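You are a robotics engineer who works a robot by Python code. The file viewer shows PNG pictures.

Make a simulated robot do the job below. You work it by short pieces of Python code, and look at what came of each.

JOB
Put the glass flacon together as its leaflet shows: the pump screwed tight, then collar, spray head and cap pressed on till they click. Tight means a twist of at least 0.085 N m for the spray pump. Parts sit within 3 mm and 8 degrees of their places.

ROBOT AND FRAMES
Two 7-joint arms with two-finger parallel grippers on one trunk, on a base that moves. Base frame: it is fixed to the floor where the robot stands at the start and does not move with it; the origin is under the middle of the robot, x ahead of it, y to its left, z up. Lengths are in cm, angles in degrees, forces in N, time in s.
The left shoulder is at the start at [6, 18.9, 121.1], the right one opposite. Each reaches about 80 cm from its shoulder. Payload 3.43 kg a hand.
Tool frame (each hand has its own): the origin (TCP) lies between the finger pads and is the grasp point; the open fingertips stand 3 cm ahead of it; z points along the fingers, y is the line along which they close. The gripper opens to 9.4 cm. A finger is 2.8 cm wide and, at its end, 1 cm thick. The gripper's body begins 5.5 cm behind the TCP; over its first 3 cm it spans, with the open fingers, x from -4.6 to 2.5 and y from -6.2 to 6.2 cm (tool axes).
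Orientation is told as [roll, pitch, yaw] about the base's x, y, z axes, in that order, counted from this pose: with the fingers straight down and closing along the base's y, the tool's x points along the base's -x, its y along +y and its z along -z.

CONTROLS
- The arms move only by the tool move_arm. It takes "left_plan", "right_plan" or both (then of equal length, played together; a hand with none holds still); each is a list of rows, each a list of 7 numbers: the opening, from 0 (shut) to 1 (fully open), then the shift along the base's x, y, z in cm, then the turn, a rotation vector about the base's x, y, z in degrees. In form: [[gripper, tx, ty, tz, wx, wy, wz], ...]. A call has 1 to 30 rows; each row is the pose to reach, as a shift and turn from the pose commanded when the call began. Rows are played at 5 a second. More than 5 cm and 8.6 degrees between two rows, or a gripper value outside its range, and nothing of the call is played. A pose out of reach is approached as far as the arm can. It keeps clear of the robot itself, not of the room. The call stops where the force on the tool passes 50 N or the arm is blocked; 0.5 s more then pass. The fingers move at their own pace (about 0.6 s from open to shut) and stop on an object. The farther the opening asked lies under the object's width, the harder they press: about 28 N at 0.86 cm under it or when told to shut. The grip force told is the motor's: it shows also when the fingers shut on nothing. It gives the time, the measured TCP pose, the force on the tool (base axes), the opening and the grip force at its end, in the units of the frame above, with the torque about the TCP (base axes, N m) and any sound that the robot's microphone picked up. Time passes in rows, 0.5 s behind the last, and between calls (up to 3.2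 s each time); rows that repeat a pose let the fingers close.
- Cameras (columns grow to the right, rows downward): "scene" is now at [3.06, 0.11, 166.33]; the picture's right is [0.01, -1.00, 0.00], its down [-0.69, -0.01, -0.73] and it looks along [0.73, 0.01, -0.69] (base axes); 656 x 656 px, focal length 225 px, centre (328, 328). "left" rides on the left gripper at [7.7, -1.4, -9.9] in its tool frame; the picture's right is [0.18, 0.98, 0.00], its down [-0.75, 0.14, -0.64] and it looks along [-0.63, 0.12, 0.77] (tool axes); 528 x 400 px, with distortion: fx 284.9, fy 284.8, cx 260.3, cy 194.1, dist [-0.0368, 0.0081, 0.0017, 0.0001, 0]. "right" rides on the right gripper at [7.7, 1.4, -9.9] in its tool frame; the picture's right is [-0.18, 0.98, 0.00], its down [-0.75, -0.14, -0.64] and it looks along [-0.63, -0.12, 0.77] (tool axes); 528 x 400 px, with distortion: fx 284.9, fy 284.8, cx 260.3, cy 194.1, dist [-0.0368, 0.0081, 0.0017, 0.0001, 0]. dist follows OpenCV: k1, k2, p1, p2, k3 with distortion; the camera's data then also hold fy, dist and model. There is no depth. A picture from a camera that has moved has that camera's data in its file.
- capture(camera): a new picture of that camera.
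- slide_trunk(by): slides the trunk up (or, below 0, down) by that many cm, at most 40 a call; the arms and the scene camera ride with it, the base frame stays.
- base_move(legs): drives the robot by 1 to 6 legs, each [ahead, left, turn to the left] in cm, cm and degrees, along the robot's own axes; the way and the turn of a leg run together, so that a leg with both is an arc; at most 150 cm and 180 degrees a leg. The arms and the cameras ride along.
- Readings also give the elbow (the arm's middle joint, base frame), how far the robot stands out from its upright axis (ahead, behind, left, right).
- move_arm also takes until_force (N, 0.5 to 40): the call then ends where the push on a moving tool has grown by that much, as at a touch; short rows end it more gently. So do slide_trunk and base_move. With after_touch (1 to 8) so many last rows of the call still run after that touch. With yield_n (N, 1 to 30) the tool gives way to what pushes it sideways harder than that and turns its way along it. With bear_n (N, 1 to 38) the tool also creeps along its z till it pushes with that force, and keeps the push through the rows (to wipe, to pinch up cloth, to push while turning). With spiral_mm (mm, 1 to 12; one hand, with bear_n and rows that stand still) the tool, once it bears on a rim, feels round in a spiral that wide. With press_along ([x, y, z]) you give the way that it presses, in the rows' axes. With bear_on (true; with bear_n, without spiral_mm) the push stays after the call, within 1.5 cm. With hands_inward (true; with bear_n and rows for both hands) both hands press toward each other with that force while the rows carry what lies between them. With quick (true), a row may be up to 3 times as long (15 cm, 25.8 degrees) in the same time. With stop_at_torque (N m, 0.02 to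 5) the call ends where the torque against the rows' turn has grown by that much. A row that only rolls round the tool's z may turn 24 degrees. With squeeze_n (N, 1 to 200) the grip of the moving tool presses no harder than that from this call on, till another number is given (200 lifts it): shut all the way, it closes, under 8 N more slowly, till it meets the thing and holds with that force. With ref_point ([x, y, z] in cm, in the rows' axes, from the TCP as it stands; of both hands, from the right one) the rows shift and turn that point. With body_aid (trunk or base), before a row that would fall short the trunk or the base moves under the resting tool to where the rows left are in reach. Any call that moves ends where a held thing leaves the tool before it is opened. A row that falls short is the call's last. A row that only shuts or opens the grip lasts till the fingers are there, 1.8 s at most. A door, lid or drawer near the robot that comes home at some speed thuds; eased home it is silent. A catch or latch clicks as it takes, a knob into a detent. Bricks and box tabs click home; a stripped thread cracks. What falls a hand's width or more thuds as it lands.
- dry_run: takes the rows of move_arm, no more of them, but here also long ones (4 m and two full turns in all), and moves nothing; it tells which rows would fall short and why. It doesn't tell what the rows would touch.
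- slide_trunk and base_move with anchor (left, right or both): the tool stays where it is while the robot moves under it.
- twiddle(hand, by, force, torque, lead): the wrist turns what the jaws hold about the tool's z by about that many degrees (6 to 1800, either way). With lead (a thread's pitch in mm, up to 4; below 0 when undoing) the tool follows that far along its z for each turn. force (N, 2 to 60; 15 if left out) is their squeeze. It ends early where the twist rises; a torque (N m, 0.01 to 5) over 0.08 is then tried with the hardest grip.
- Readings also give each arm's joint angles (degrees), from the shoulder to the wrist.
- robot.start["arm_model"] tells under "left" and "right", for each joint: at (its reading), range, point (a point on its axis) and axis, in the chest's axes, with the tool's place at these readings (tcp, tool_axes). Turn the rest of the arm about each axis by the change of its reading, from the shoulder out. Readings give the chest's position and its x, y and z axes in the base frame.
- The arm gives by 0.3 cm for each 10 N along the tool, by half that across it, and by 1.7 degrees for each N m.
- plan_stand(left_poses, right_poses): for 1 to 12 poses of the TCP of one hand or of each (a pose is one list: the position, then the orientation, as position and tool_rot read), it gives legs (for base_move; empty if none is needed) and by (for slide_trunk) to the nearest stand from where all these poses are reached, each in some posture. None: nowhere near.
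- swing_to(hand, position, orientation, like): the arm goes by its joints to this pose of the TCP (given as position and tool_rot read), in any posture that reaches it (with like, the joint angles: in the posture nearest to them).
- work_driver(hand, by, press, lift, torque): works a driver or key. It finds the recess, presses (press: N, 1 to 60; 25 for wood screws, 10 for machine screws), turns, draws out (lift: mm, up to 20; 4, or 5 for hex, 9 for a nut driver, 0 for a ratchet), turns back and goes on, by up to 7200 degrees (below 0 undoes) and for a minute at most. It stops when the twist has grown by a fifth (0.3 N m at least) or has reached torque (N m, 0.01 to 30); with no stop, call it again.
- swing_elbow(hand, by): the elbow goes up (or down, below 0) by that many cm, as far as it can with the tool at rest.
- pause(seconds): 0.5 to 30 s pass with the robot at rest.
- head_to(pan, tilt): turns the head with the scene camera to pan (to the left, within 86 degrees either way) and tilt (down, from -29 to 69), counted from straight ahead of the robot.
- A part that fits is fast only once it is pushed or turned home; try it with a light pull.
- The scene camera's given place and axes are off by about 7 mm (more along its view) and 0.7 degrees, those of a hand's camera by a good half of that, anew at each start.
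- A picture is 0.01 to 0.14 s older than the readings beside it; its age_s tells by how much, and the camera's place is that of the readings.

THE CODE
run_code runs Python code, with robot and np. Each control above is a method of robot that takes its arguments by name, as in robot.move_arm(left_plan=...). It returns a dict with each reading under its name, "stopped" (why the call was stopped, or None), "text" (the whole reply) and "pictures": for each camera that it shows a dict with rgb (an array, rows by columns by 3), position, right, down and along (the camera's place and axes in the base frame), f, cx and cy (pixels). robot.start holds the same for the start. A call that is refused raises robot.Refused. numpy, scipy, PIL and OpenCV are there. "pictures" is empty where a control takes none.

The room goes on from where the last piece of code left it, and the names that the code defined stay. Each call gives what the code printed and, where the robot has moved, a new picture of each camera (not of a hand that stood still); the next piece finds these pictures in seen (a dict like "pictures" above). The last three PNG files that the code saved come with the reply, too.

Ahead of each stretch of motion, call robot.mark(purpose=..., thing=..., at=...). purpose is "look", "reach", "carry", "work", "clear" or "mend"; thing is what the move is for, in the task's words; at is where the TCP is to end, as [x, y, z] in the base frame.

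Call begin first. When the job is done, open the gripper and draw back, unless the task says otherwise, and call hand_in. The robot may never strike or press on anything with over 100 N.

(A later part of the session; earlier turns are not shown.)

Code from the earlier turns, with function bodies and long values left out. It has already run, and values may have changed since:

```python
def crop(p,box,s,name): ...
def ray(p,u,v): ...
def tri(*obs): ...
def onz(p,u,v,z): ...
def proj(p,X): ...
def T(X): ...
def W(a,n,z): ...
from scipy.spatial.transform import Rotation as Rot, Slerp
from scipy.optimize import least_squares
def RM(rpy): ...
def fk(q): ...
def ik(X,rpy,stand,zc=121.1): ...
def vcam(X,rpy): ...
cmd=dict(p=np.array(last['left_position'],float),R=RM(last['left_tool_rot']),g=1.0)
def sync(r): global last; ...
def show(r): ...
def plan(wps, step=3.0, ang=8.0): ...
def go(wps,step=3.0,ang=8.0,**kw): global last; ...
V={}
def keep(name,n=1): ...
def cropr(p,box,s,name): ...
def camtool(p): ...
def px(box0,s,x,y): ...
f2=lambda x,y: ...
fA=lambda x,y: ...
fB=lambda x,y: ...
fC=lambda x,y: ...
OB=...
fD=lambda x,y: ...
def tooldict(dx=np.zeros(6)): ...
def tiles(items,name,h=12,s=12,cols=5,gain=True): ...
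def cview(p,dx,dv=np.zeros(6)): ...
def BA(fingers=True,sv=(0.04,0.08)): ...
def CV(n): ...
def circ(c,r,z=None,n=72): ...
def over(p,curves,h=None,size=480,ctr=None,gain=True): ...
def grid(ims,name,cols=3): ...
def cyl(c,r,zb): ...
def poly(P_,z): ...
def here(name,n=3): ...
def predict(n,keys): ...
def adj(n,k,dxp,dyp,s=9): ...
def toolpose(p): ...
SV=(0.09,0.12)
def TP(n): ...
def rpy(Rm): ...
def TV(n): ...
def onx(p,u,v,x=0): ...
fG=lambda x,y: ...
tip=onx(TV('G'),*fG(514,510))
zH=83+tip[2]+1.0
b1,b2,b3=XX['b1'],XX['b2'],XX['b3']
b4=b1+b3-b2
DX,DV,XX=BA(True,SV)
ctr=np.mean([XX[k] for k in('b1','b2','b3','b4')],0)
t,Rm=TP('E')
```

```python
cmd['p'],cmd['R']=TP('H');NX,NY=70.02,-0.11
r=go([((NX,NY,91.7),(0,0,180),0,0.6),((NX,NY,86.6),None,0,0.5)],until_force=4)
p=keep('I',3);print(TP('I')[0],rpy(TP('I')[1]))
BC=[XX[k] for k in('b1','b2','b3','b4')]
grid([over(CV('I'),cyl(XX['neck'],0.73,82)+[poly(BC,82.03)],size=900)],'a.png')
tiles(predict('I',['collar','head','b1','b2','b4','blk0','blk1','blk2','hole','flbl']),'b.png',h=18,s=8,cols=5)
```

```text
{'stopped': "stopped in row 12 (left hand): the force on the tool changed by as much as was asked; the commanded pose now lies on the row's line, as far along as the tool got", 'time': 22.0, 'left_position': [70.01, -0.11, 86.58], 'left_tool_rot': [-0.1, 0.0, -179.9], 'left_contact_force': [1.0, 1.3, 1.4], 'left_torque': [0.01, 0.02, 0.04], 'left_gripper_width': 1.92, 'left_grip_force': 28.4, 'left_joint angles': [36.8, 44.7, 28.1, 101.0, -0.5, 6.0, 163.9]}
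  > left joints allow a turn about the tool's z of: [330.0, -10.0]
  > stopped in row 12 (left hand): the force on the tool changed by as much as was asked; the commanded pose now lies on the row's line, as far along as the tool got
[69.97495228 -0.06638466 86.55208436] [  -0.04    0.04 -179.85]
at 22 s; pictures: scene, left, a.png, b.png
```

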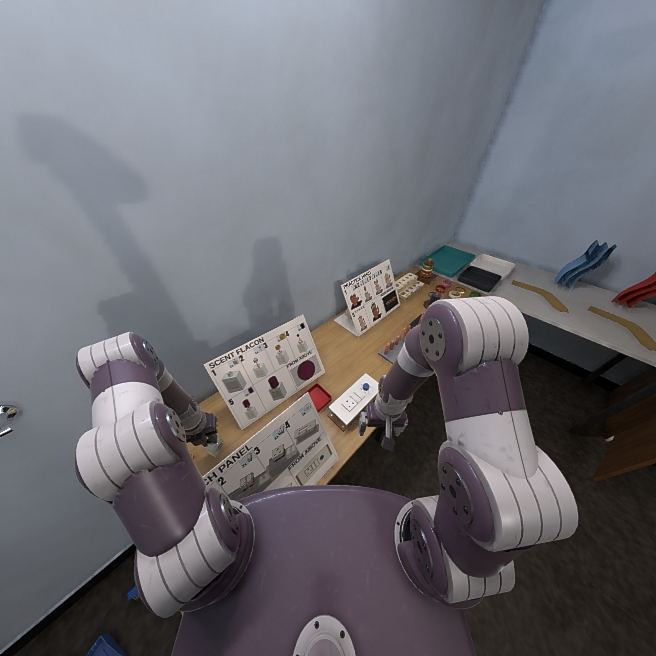

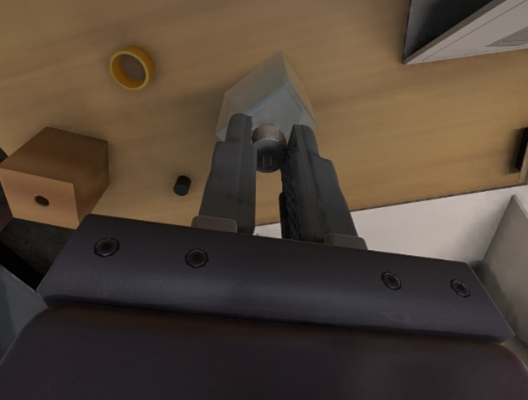

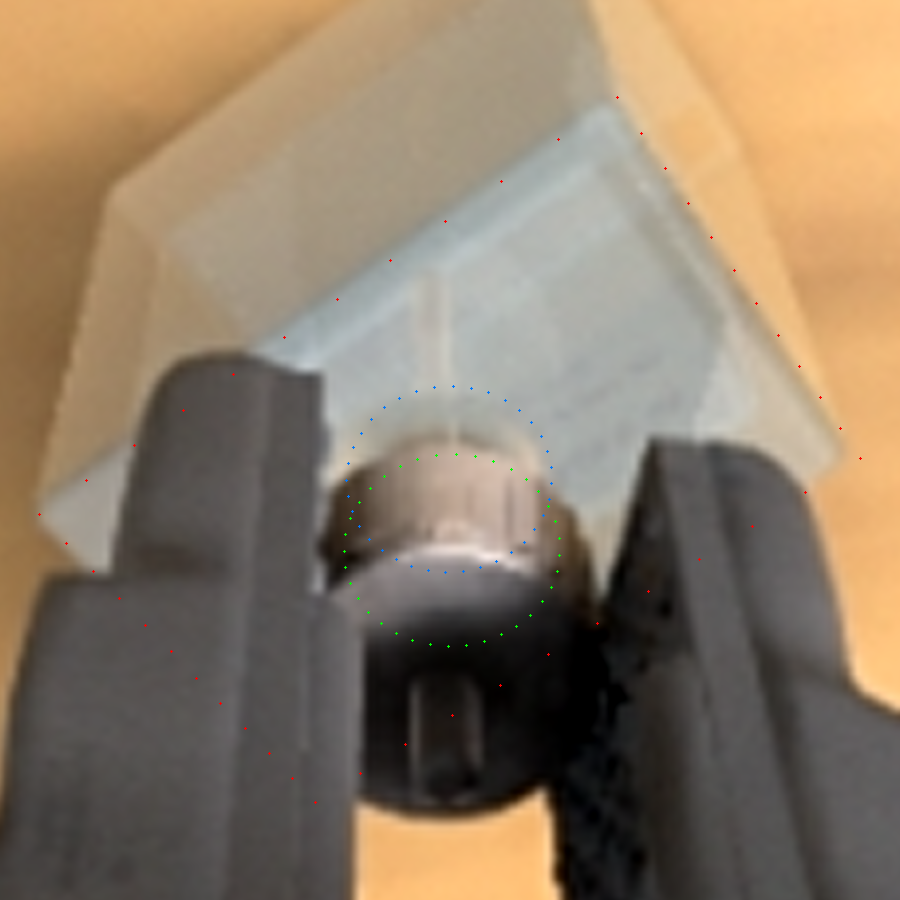

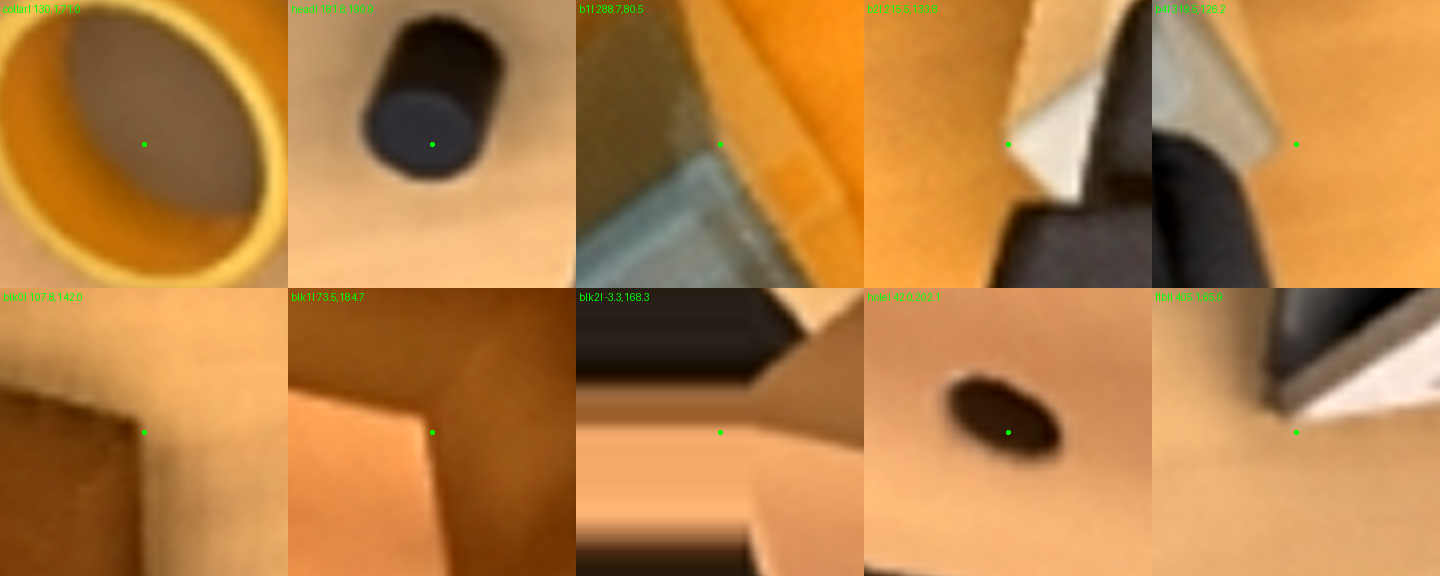

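```python
def locate(n,stat,bot=None,s=8):
    # offsets (in tile pixels) from the predicted places
    DV.pop(n,None);p0=CV(n)
    ob={k:proj(p0,XX[k])[0]+np.array([a,b])/s for k,a,b in stat+(bot or [])}
    f=lambda dv:np.concatenate([dv[:3]/SV[0],dv[3:]/SV[1]]+[(proj(cview(V[n],DX,dv),XX[k])[0]-ob[k])/0.5 for k,_,_ in stat])
    so=least_squares(f,np.zeros(6));DV[n]=so.x;t,Rm=TP(n);print('hand',t.round(2),rpy(Rm),'chi2',round(2*so.cost,1))
    if bot:
        c=np.array([NX,NY,82.03]);p=CV(n)
        mv=lambda x,P_:Rot.from_euler('z',x[2],degrees=True).apply(P_-c)+c+[x[0],x[1],0]
        so=least_squares(lambda x:np.concatenate([proj(p,mv(x,XX[k]))[0]-ob[k] for k,_,_ in bot]),np.zeros(3))
        print('bottle moved',so.x.round(2),'res',so.fun.round(1),'neck in tool',(Rm.T@(mv(so.x,np.array([NX,NY,83.03]))-t)).round(2));return so.x
bx=locate('I',[('collar',-9,-7),('head',-10,-8),('blk0',-5,-11),('blk1',-8,-13),('hole',-4,-15),('flbl',-9,-10)],[('b1',-6,0),('b2',-2,-4),('b4',-12,-4)])
grid([over(TV(n),cyl([0,-0.03,1.92],1.0,3.2)+[circ([0,-0.03,8.16],0.13,n=8)],size=700) for n in 'HI'],'b.png')
```

```text
hand [69.94 -0.16 86.63] [  -0.08   -0.   -179.83] chi2 5.2
bottle moved [-0.06 -0.05 -0.06] res [-0.2 -0.1 -0.3  0.   0.5  0.2] neck in tool [0.02 0.01 3.6 ]
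at 22 s; pictures: b.png
```

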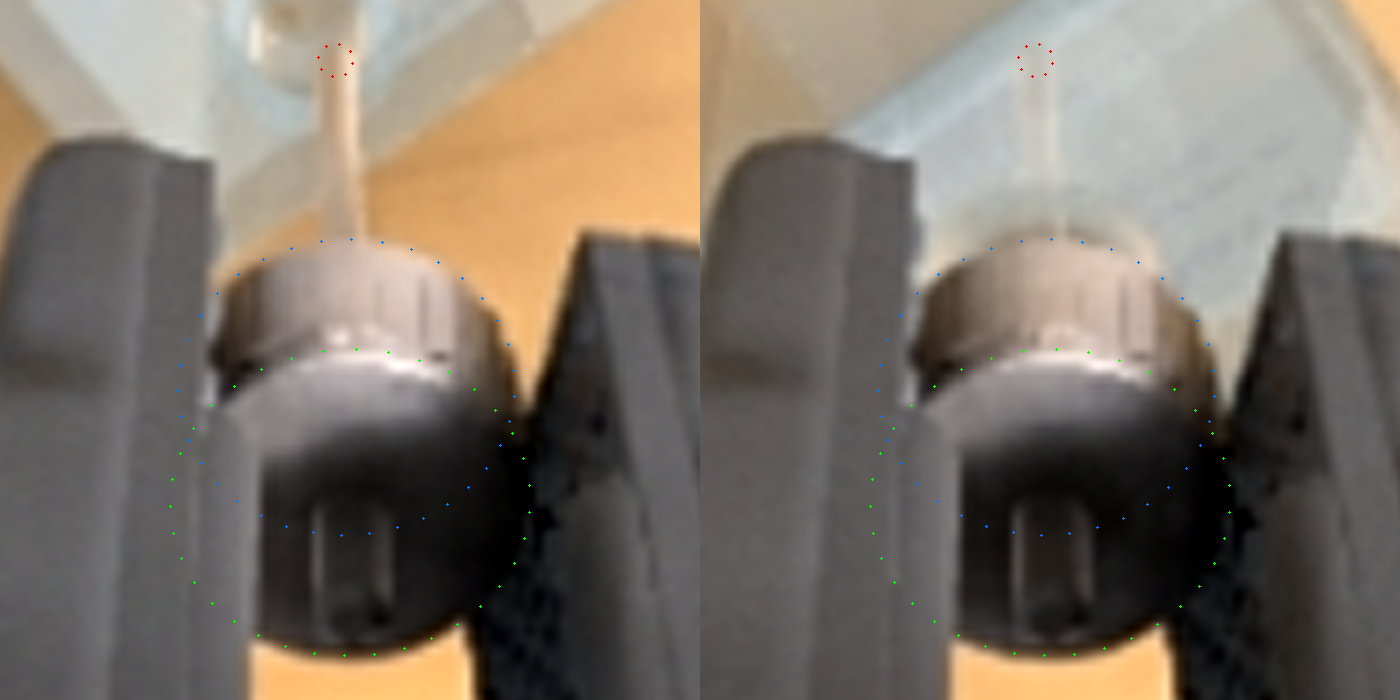

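```python
cmd['p'],cmd['R']=TP('I')
r=go([((69.97,-0.15,85.3),None,0,0.12)],until_force=7)
p=keep('J',3);print(TP('J')[0],rpy(TP('J')[1]))
tiles(predict('J',['collar','head','b1','b2','b4','blk0','blk1','blk2','hole','flbl']),'b.png',h=18,s=8,cols=5)
grid([over(TV(n),cyl([0,-0.03,1.92],1.0,3.2)+[circ([0,-0.03,8.16],0.13,n=8)],size=700) for n in 'IJ'],'a.png')
```

```text
{'stopped': "stopped in row 5 (left hand): the force on the tool changed by as much as was asked; the commanded pose now lies on the row's line, as far along as the tool got", 'time': 23.4, 'left_position': [70.06, -0.09, 86.55], 'left_tool_rot': [-0.1, 0.2, -179.8], 'left_contact_force': [0.3, -0.1, 2.4], 'left_torque': [0.0, -0.04, 0.01], 'left_gripper_width': 1.92, 'left_grip_force': 27.8, 'left_joint angles': [36.8, 44.7, 28.2, 100.9, -1.0, 5.8, 164.5]}
  > left joints allow a turn about the tool's z of: [330.0, -10.0]
  > stopped in row 5 (left hand): the force on the tool changed by as much as was asked; the commanded pose now lies on the row's line, as far along as the tool got
[69.99523779 -0.1171112  86.58349275] [  -0.11    0.15 -179.83]
at 23 s; pictures: scene, b.png, a.png
```

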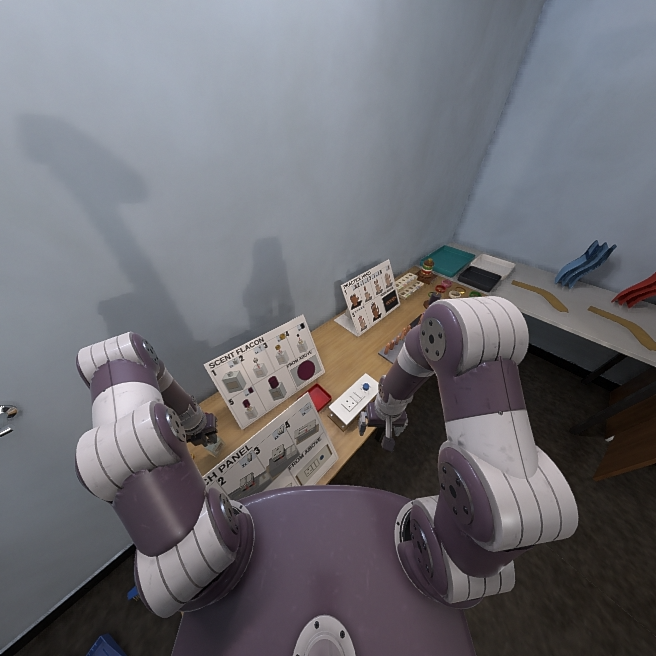

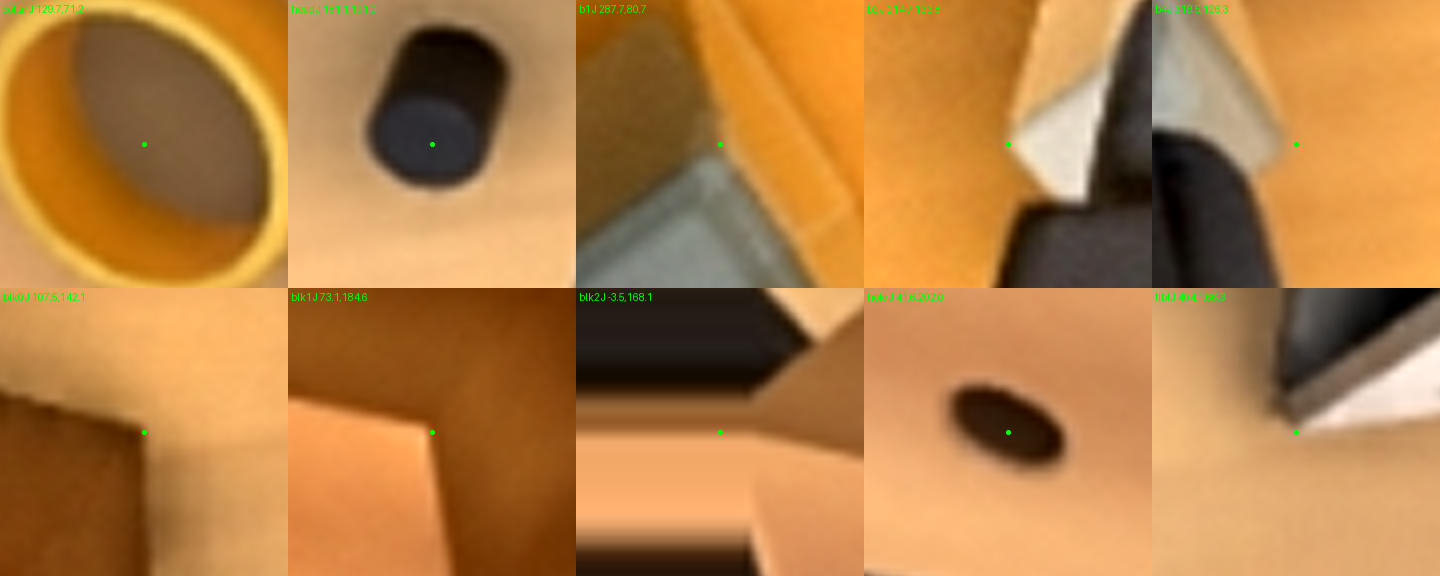

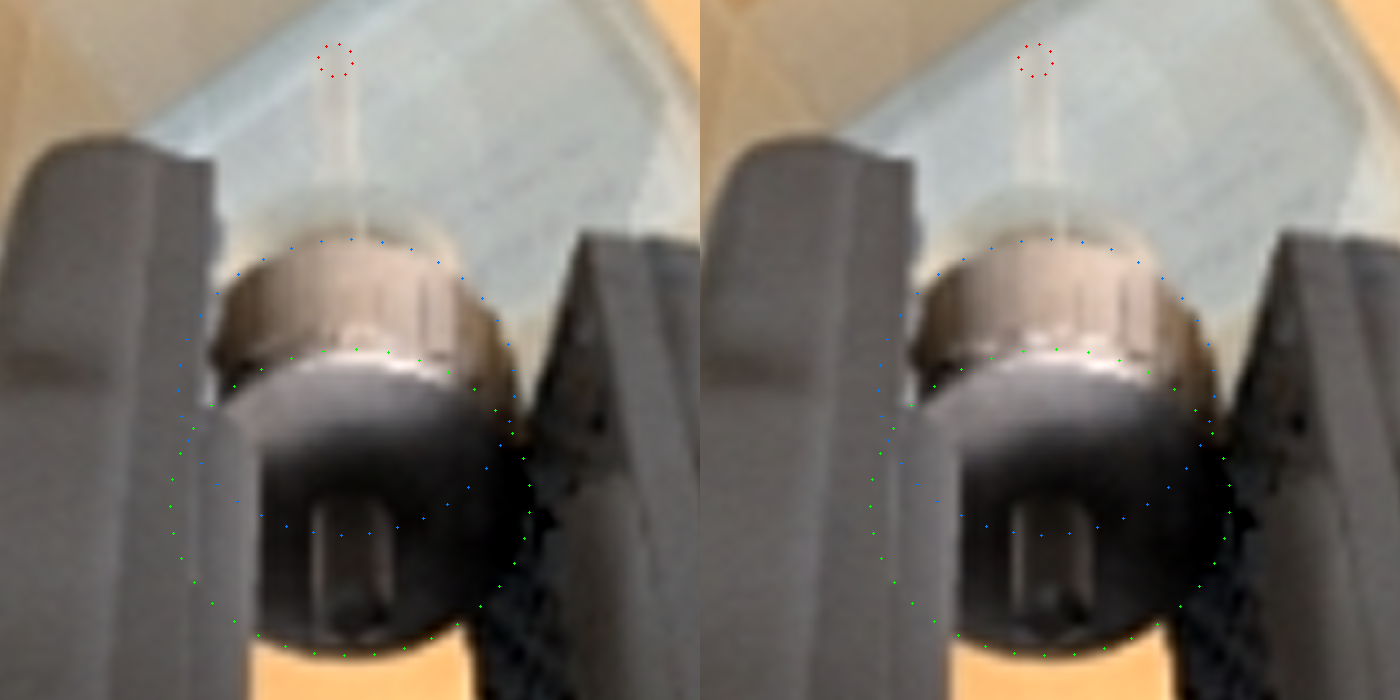

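```python
def turn(deg,per,bear,tq,g=0.0,pre=0):
    n=int(np.ceil(abs(deg)/per));rows=[[g,0,0,0,0,0,0]]*pre+[[g,0,0,0,0,0,deg*(i+1)/n] for i in range(n)]
    r=robot.move_arm(left_plan=rows,bear_n=bear,stop_at_torque=tq);sync(r);show(r);return r
robot.mark(purpose='work',thing='spray pump',at=[69.97,-0.15,85.6])
r=turn(-120,12,7,0.12,pre=1)
p=keep('K',3);print(TP('K')[0],rpy(TP('K')[1]))
tiles(predict('K',['collar','head','b1','b2','b3','b4','blk0','blk1','blk2','hole']),'b.png',h=18,s=8,cols=5)
grid([over(CV('K'),cyl(XX['neck'],0.73,82)+[poly(BC,82.03),poly(BC,75.95)],size=700),over(TV('K'),cyl([0,-0.03,1.92],1.0,3.2)+[circ([0,-0.03,8.16],0.13,n=8)],size=700)],'a.png')
```

```text
{'stopped': None, 'time': 26.1, 'left_position': [69.76, -0.09, 85.9], 'left_tool_rot': [0.3, 0.0, 60.2], 'left_contact_force': [-2.7, 1.0, 7.9], 'left_torque': [-0.03, -0.04, 0.01], 'left_gripper_width': 1.92, 'left_grip_force': 27.8, 'left_joint angles': [36.7, 46.3, 28.0, 99.9, -2.1, 6.0, 45.5]}
  > left joints allow a turn about the tool's z of: [230.0, -130.0]
[69.84110063 -0.13319959 85.8689989 ] [ 0.37  0.01 60.11]
at 26 s; pictures: scene, left, b.png, a.png
```

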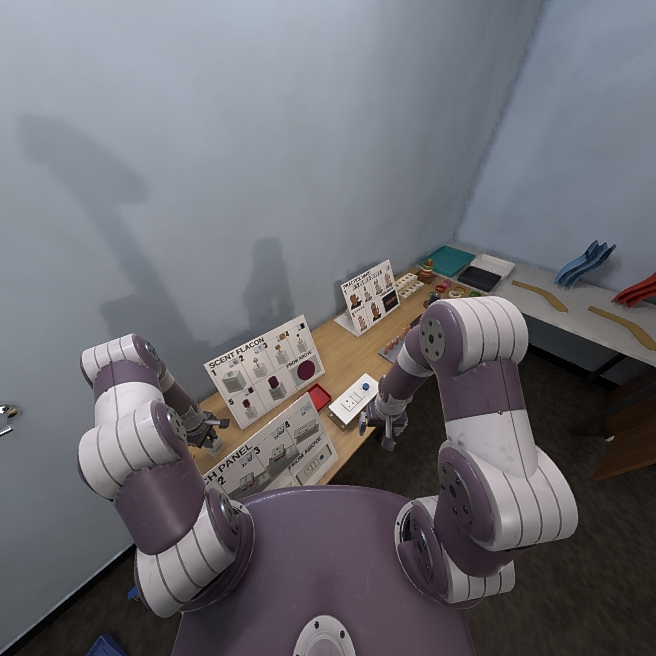

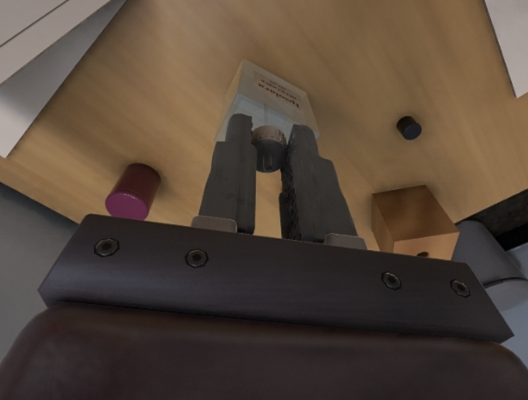

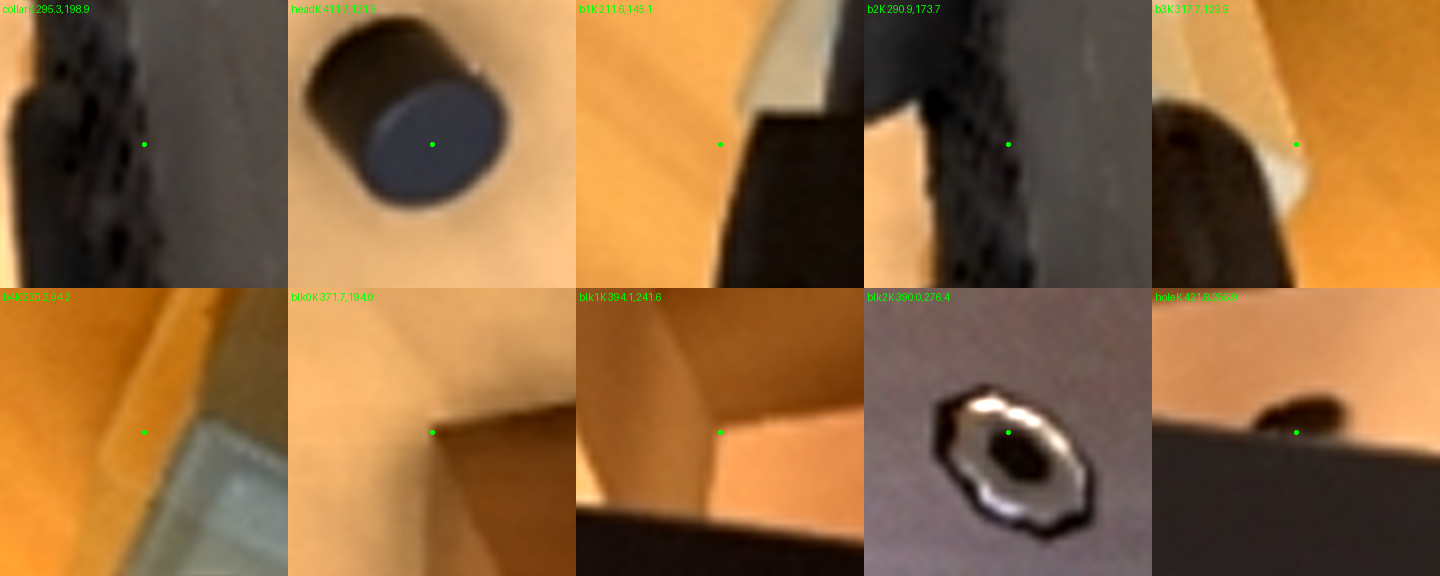

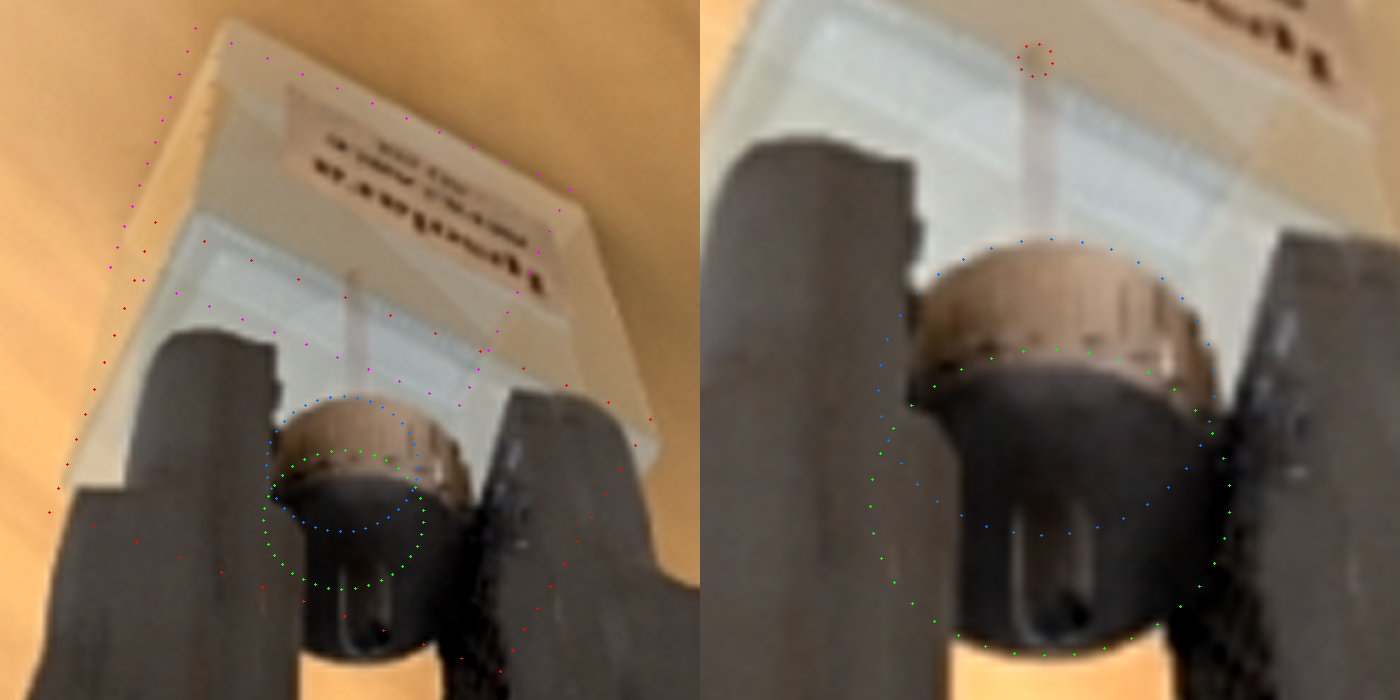

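```python
tiles(predict('K',['cap','flbl','foot']),'b.png',h=30,s=8,cols=3)
bx=locate('K',[('head',1,0),('blk0',-1,-3),('blk1',-2,-9)],[('b1',16,-40),('b3',17,33),('b4',57,-18)])
```

```text
hand [69.86 -0.14 85.93] [ 0.38 -0.01 60.13] chi2 2.5
bottle moved [-0.1   0.06 -5.13] res [-0.4  0.7  0.2  0.1  0.2 -0.5] neck in tool [-0.11 -0.02  2.9 ]
at 26 s; pictures: b.png
```

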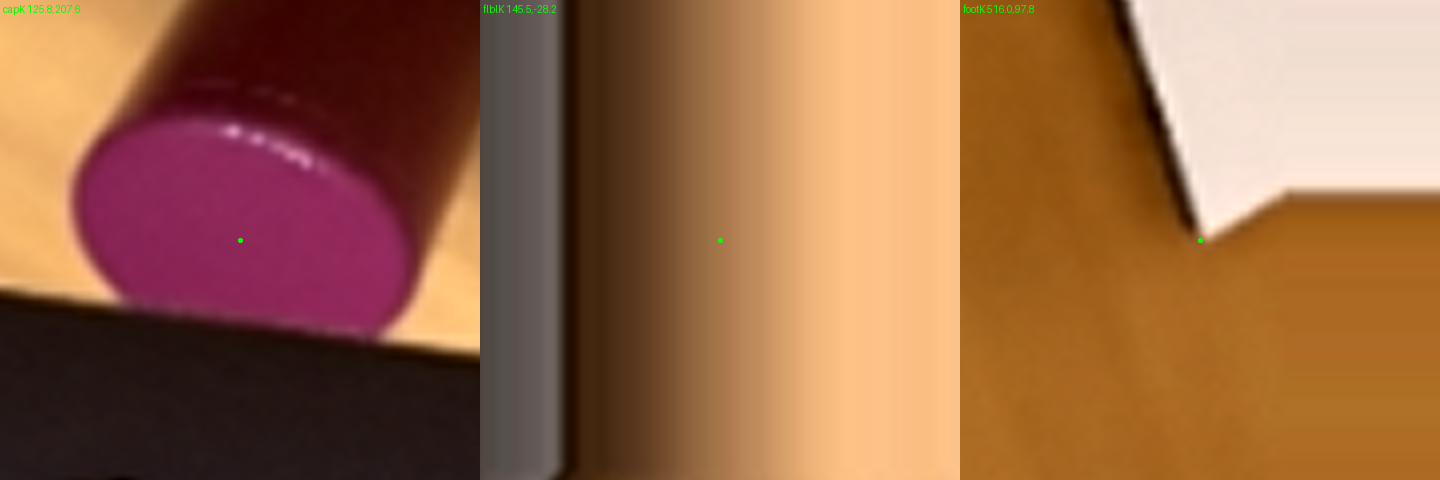

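```python
ECC=np.array([-0.09,-0.02,3.0])
def turn2(n,deg,per,bear,tq,sh=(0,0),pre=0):
    t,Rm=TP(n);k=int(np.ceil(abs(deg)/per))
    rows=[[0,0,0,0,0,0,0]]*pre+[[0,sh[0]*min(1,(i+1)/3),sh[1]*min(1,(i+1)/3),0,0,0,deg*(i+1)/k] for i in range(k)]
    r=robot.move_arm(left_plan=rows,bear_n=bear,stop_at_torque=tq,ref_point=[float(x) for x in Rm@ECC]);sync(r);show(r);return r
r=turn2('K',-206,8.3,10,0.08,sh=(-0.04,0.015))
p=keep('L',3);print(TP('L')[0],rpy(TP('L')[1]))
def bott(x):
    c=np.array([NX,NY,82.03]);return [Rot.from_euler('z',x[2],degrees=True).apply(P_-c)+c+[x[0],x[1],0] for P_ in BC]
tiles(predict('L',['collar','head','b1','b2','b3','b4','blk0','flbl','foot','cap']),'b.png',h=18,s=8,cols=5)
grid([over(CV('L'),[poly(bott(bx),82.03),poly(bott(bx),75.95)],size=700),over(TV('L'),cyl([0,-0.03,1.92],1.0,3.2)+[circ([0,-0.03,8.16],0.13,n=8)],size=700)],'a.png')
```

```text
{'stopped': None, 'time': 31.5, 'left_position': [70.17, 0.1, 85.88], 'left_tool_rot': [-0.1, 0.0, -146.3], 'left_contact_force': [-0.8, 1.4, 10.4], 'left_torque': [-0.04, 0.06, 0.0], 'left_gripper_width': 1.92, 'left_grip_force': 27.8, 'left_joint angles': [37.0, 46.4, 28.4, 99.2, -0.8, 6.0, -162.3]}
  > left joints allow a turn about the tool's z of: [10.0, -350.0]
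[70.07649709  0.13235819 85.8785921 ] [  -0.06    0.01 -146.25]
at 31 s; pictures: scene, left, b.png, a.png
```

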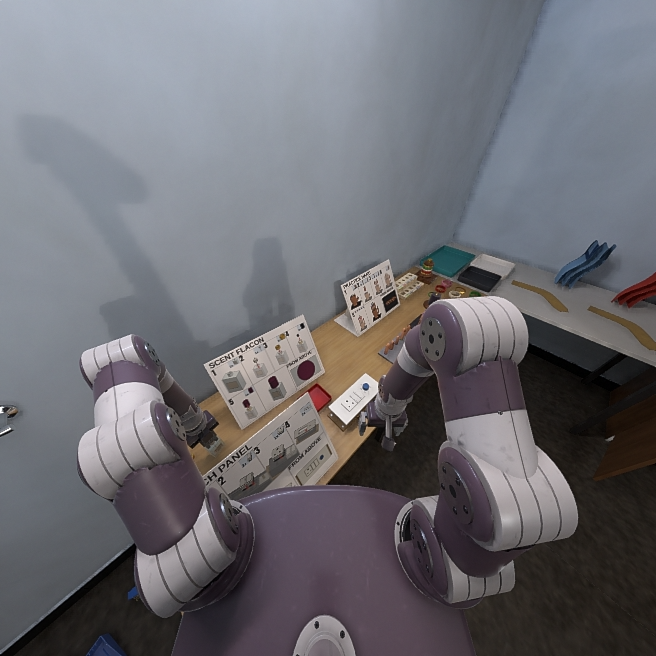

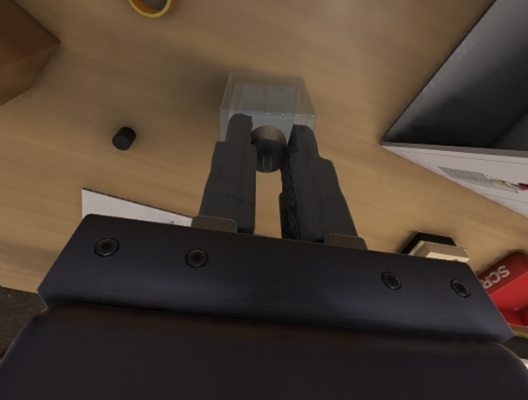

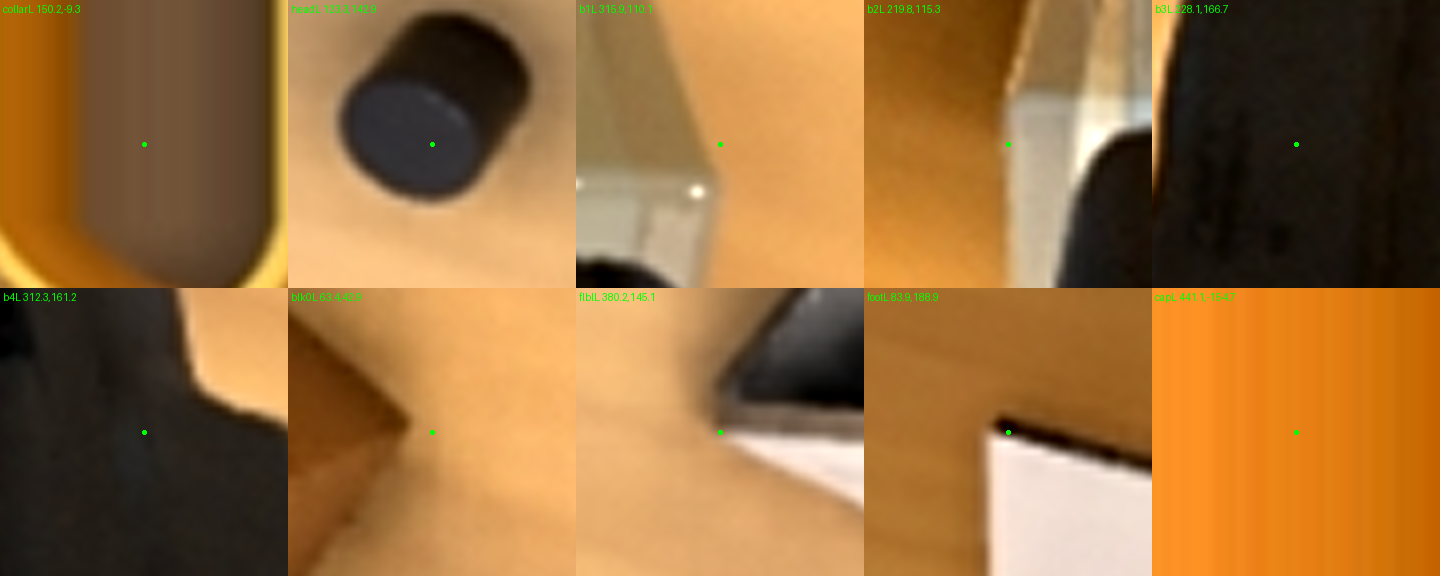

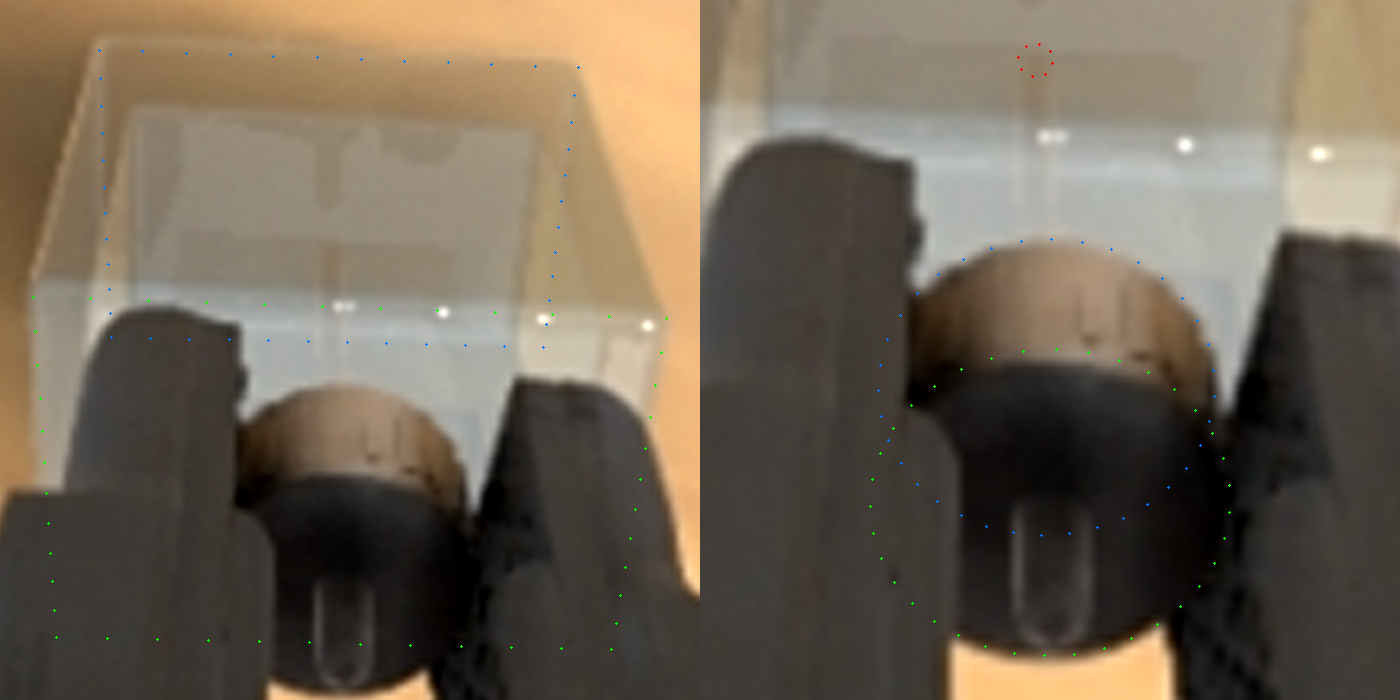

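```python
bx=locate('L',[('head',-19,-2),('blk0',-19,-8),('flbl',-2,-2),('foot',-21,-3)],[('b1',1,35),('b2',-3,-52)])
print(robot.dry_run(left_plan=[[0.32,0,0,0,0,0,0]]+[[0.32,0,0,0,0,0,23.4*(i+1)] for i in range(14)])['text'])
```

```text
hand [70.08  0.02 85.79] [  -0.03    0.02 -146.18] chi2 6.3
bottle moved [-0.04  0.07 -6.78] res [ 0.1  0.  -0.1  0. ] neck in tool [-0.12 -0.01  2.76]
every row is in reach
at 31 s; pictures: scene
```

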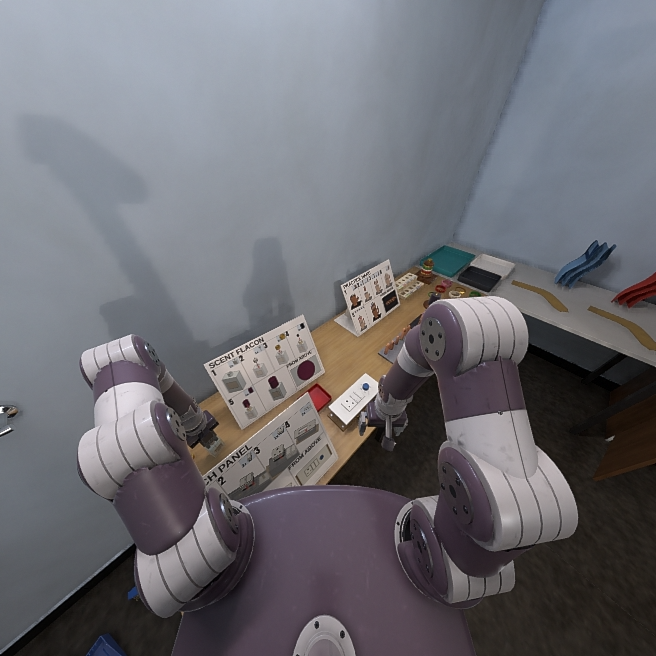

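```python
robot.mark(purpose='work',thing='spray pump',at=[69.98,-0.04,85.6])
g=0.33
rows=[[g,0,0,0,0,0,0],[g,-0.1,-0.06,0,0,0,8]]+[[g,-0.1,-0.06,0,0,0,8+22.7*(i+1)] for i in range(14)]
r=robot.move_arm(left_plan=rows);sync(r);show(r);cmd['g']=g
p=keep('M',3);print(TP('M')[0],rpy(TP('M')[1]))
tiles(predict('M',['collar','head','b1','b2','b4','blk0','blk1','blk2','hole','flbl']),'b.png',h=18,s=8,cols=5)
pcn=np.array([NX+bx[0],NY+bx[1],83.7])
grid([over(CV('M'),[poly(bott(bx),82.03),poly(bott(bx),75.95)],size=700),over(CV('M'),cyl(pcn,1.0,82.4),size=700)],'a.png')
```

```text
{'stopped': None, 'time': 35.8, 'left_position': [69.92, 0.06, 85.45], 'left_tool_rot': [0.3, -0.2, 179.8], 'left_contact_force': [-0.5, 0.4, -0.6], 'left_torque': [-0.01, 0.01, 0.01], 'left_gripper_width': 3.12, 'left_grip_force': 0.0, 'left_joint angles': [37.2, 48.8, 24.3, 102.0, 3.1, 5.1, 159.6]}
  > left joints allow a turn about the tool's z of: [330.0, -10.0]
[70.00709449  0.09990037 85.45695231] [  0.34  -0.19 179.87]
at 36 s; pictures: scene, left, b.png, a.png
```

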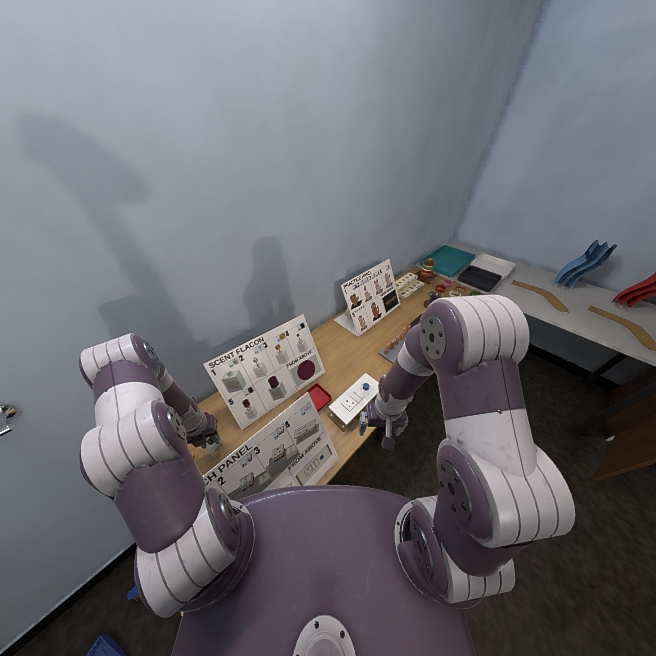

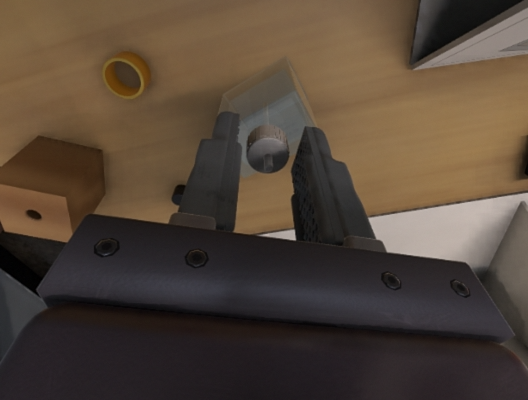

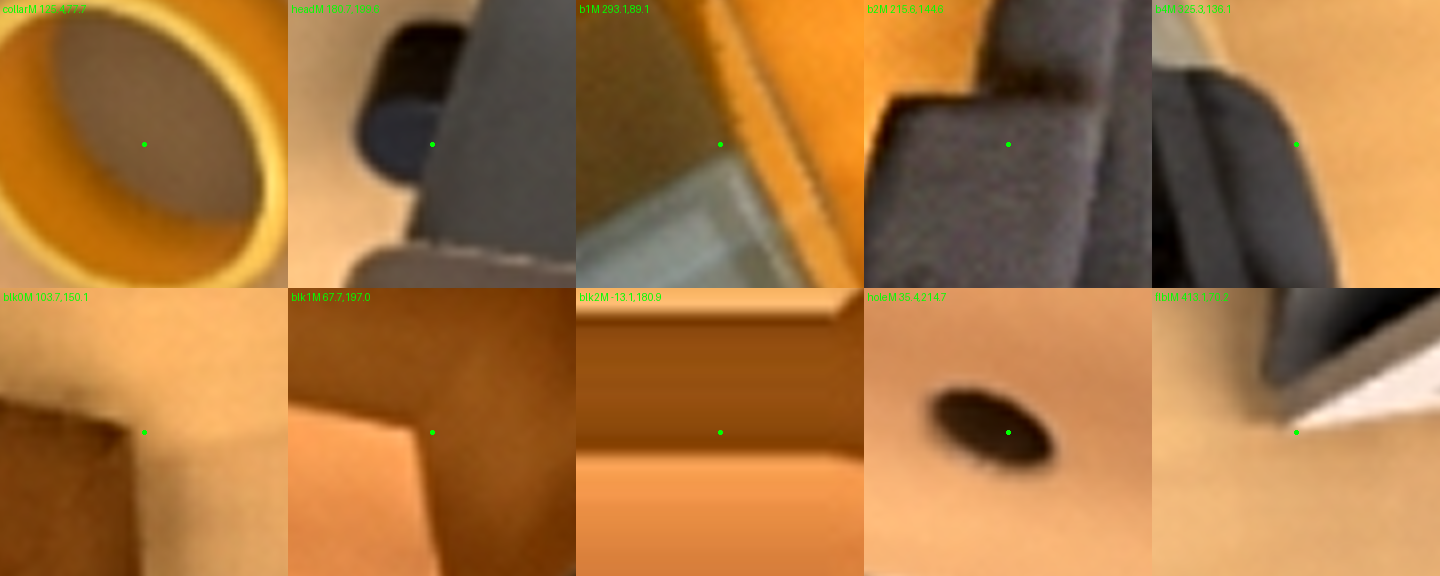

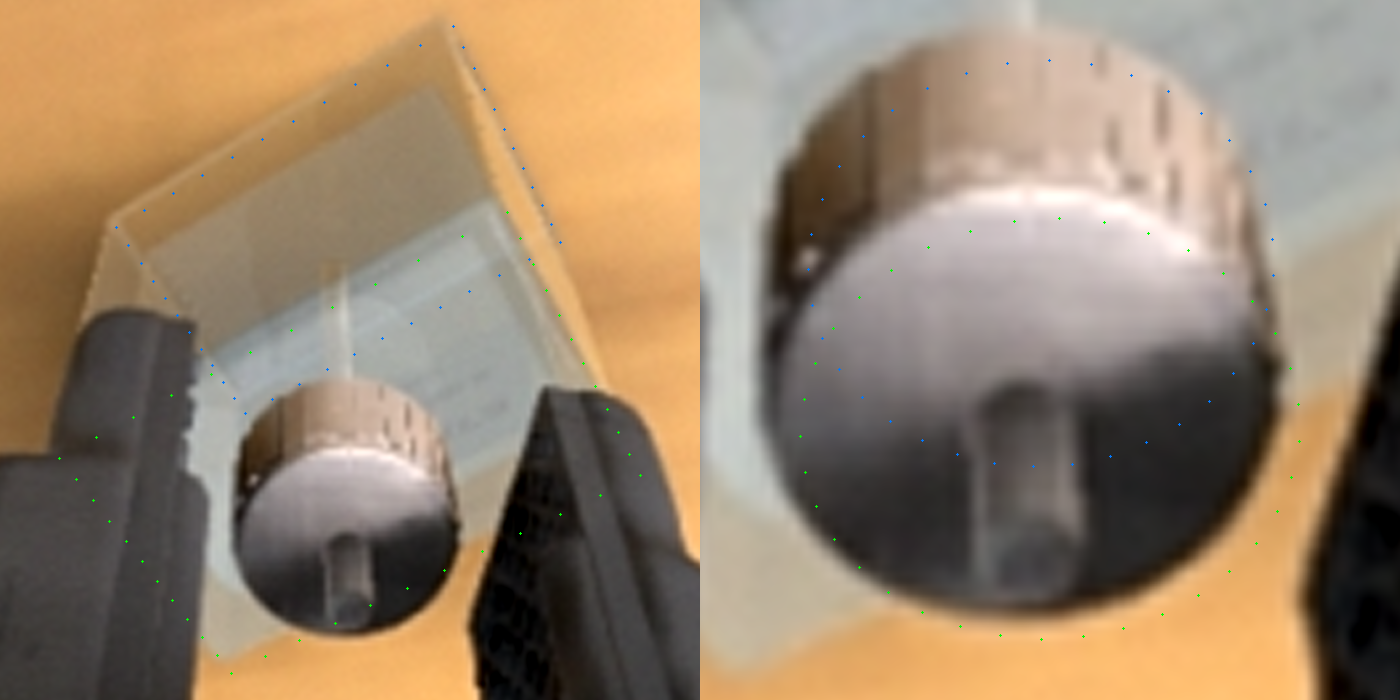

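```python
from scipy.ndimage import map_coordinates, gaussian_filter
def edgefit(p,model,x0,rng_=(4,2.5,1.5),mask=None,prior=None,thr=1.0):
    im=np.asarray(p['rgb'],float);x=np.array(x0,float)
    for w in rng_:
        cs=[proj(p,c) for c in model(x)];uv=np.concatenate(cs)
        tg=np.concatenate([np.gradient(c,axis=0) for c in cs]);tg/=np.linalg.norm(tg,axis=1)[:,None];nr=np.stack([-tg[:,1],tg[:,0]],1)
        s=np.arange(-w-0.5,w+0.51,0.1);q=uv[:,None]+nr[:,None]*s[None,:,None]
        v=np.stack([map_coordinates(im[...,c],[q[...,1],q[...,0]],order=3,mode='nearest') for c in range(3)],-1)
        gm=np.linalg.norm(v[:,10:]-v[:,:-10],axis=2);k=gm.argmax(1);ok=(k>0)&(k<gm.shape[1]-1)&(gm.max(1)>thr)
        ok&=(uv[:,0]>2)&(uv[:,0]<525)&(uv[:,1]>2)
        if mask is not None: ok&=mask(uv)
        tgt=uv+nr*s[5:-5][k][:,None]
        f=lambda y:np.r_[((np.concatenate([proj(p,c) for c in model(y)])-tgt)*nr).sum(1)[ok],prior(y) if prior else []]
        so=least_squares(f,x,loss='cauchy',f_scale=0.4);x=so.x
    return x,round(float(np.median(np.abs(so.fun))),2),int(ok.sum())
def arc(p,c,r,z,half=80,n=24,far=False):
    a0=np.arctan2(p['position'][1]-c[1],p['position'][0]-c[0])+(np.pi if far else 0);a=a0+np.radians(np.linspace(-half,half,n))
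    return np.stack([c[0]+r*np.cos(a),c[1]+r*np.sin(a),np.full(n,z)],1)
def sil(p,c,r,zt,zb): return [arc(p,c,r,zt,85,30,True),arc(p,c,r,zb,70,26)]
locate('M',[('collar',-16,-3),('blk0',-14,-2),('blk1',-17,-2),('hole',-15,-4),('flbl',-14,-1)])
p=CV('M')
m=lambda x:sil(p,x[:2],x[2],x[3],x[3]-x[4])
for zt_ in (83.55,83.7,83.85):
    x,e,n=edgefit(p,m,[70.08,-0.05,1.03,zt_,1.3],prior=lambda y:[(y[3]-zt_)*300]);print(x.round(2),e,n)
x,e,n=edgefit(p,m,[70.08,-0.05,1.03,83.7,1.3],prior=lambda y:[(y[3]-83.7)*300])
def seg(a,b,za,zb=None,lo=0.08,hi=0.92,n=14):
    A=np.r_[a[:2],za];B=np.r_[b[:2],za if zb is None else zb];return A+(B-A)*np.linspace(lo,hi,n)[:,None]
grid([over(p,m(x),size=700),over(p,[poly(bott(bx),82.03),poly(bott(bx),75.95)],size=700)],'a.png')
for n_ in 'DE':
    p=CV(n_);print(n_,edgefit(p,m,[61.3,14.45,1.03,83.0,1.3],prior=lambda y:[(y[3]-y[4]-81.67)*300]))
```

```text
hand [70.01 -0.02 85.46] [  0.35  -0.19 179.92] chi2 2.2
[69.99 -0.03  1.04 83.55  1.33] 0.09 56
[70.08 -0.01  1.02 83.7   1.31] 0.09 56
[70.17  0.02  1.01 83.85  1.29] 0.1 56
D (array([61.25638023, 14.47017708,  1.03435164, 82.94157098,  1.27157098]), 0.1, 56)
E (array([61.23519449, 14.48327064,  1.02527855, 82.99295472,  1.32295472]), 0.09, 55)
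at 36 s; pictures: a.png
```

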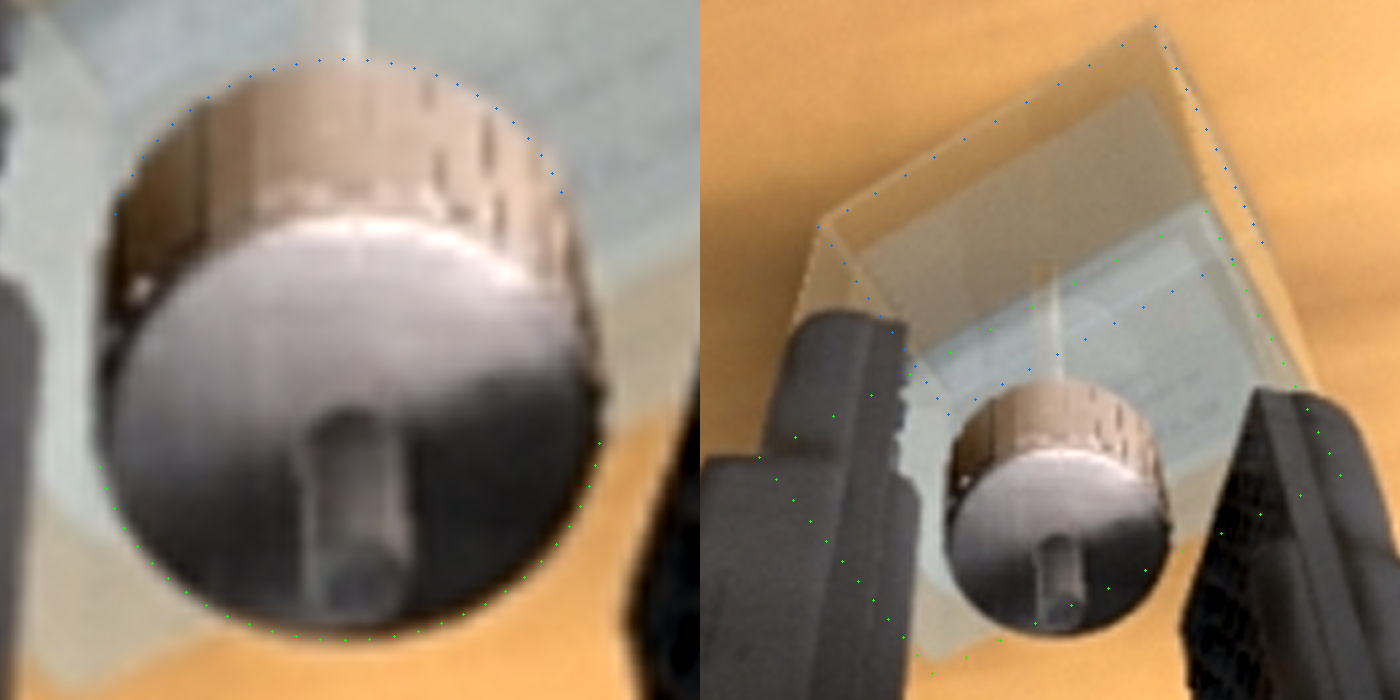

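```python
cmd['p'],cmd['R']=TP('M')
r=go([((70.06,-0.01,85.68),(0,0,180),0.27),((70.06,-0.01,85.68),None,0.0),((70.06,-0.01,85.68),None,0.0)])
p=keep('N0',2)
r=turn(-308,11,11,0.075,pre=2)
p=keep('N',3);print(TP('N')[0],rpy(TP('N')[1]))
tiles(predict('N',['collar','head','cap','foot','flbl','blk0','blk1','blk2','hole']),'b.png',h=18,s=8,cols=5)
grid([over(CV('N'),[poly(bott(bx),82.03),poly(bott(bx),75.95)],size=700),over(TV('N'),cyl([0,-0.03,1.92],1.0,3.2),size=700)],'a.png')
```

```text
{'stopped': None, 'time': 37.0, 'left_position': [70.01, 0.03, 85.7], 'left_tool_rot': [-0.1, -0.2, 179.9], 'left_contact_force': [0.0, -0.6, -0.1], 'left_torque': [-0.03, 0.0, -0.03], 'left_gripper_width': 1.92, 'left_grip_force': 28.5, 'left_joint angles': [37.0, 48.5, 24.1, 102.5, -1.2, 4.9, 164.1]}
  > left joints allow a turn about the tool's z of: [360.0, -20.0]
{'stopped': None, 'time': 43.4, 'left_position': [69.9, -0.07, 85.31], 'left_tool_rot': [-0.2, 0.2, -128.0], 'left_contact_force': [-1.1, -1.5, 9.5], 'left_torque': [-0.07, 0.04, 0.02], 'left_gripper_width': 1.92, 'left_grip_force': 27.6, 'left_joint angles': [36.8, 51.8, 18.8, 105.5, -2.9, 3.8, -141.9]}
  > left joints allow a turn about the tool's z of: [60.0, -310.0]
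[69.99292744 -0.01240998 85.35561417] [  -0.12    0.27 -128.01]
at 43 s; pictures: scene, left, b.png, a.png
```

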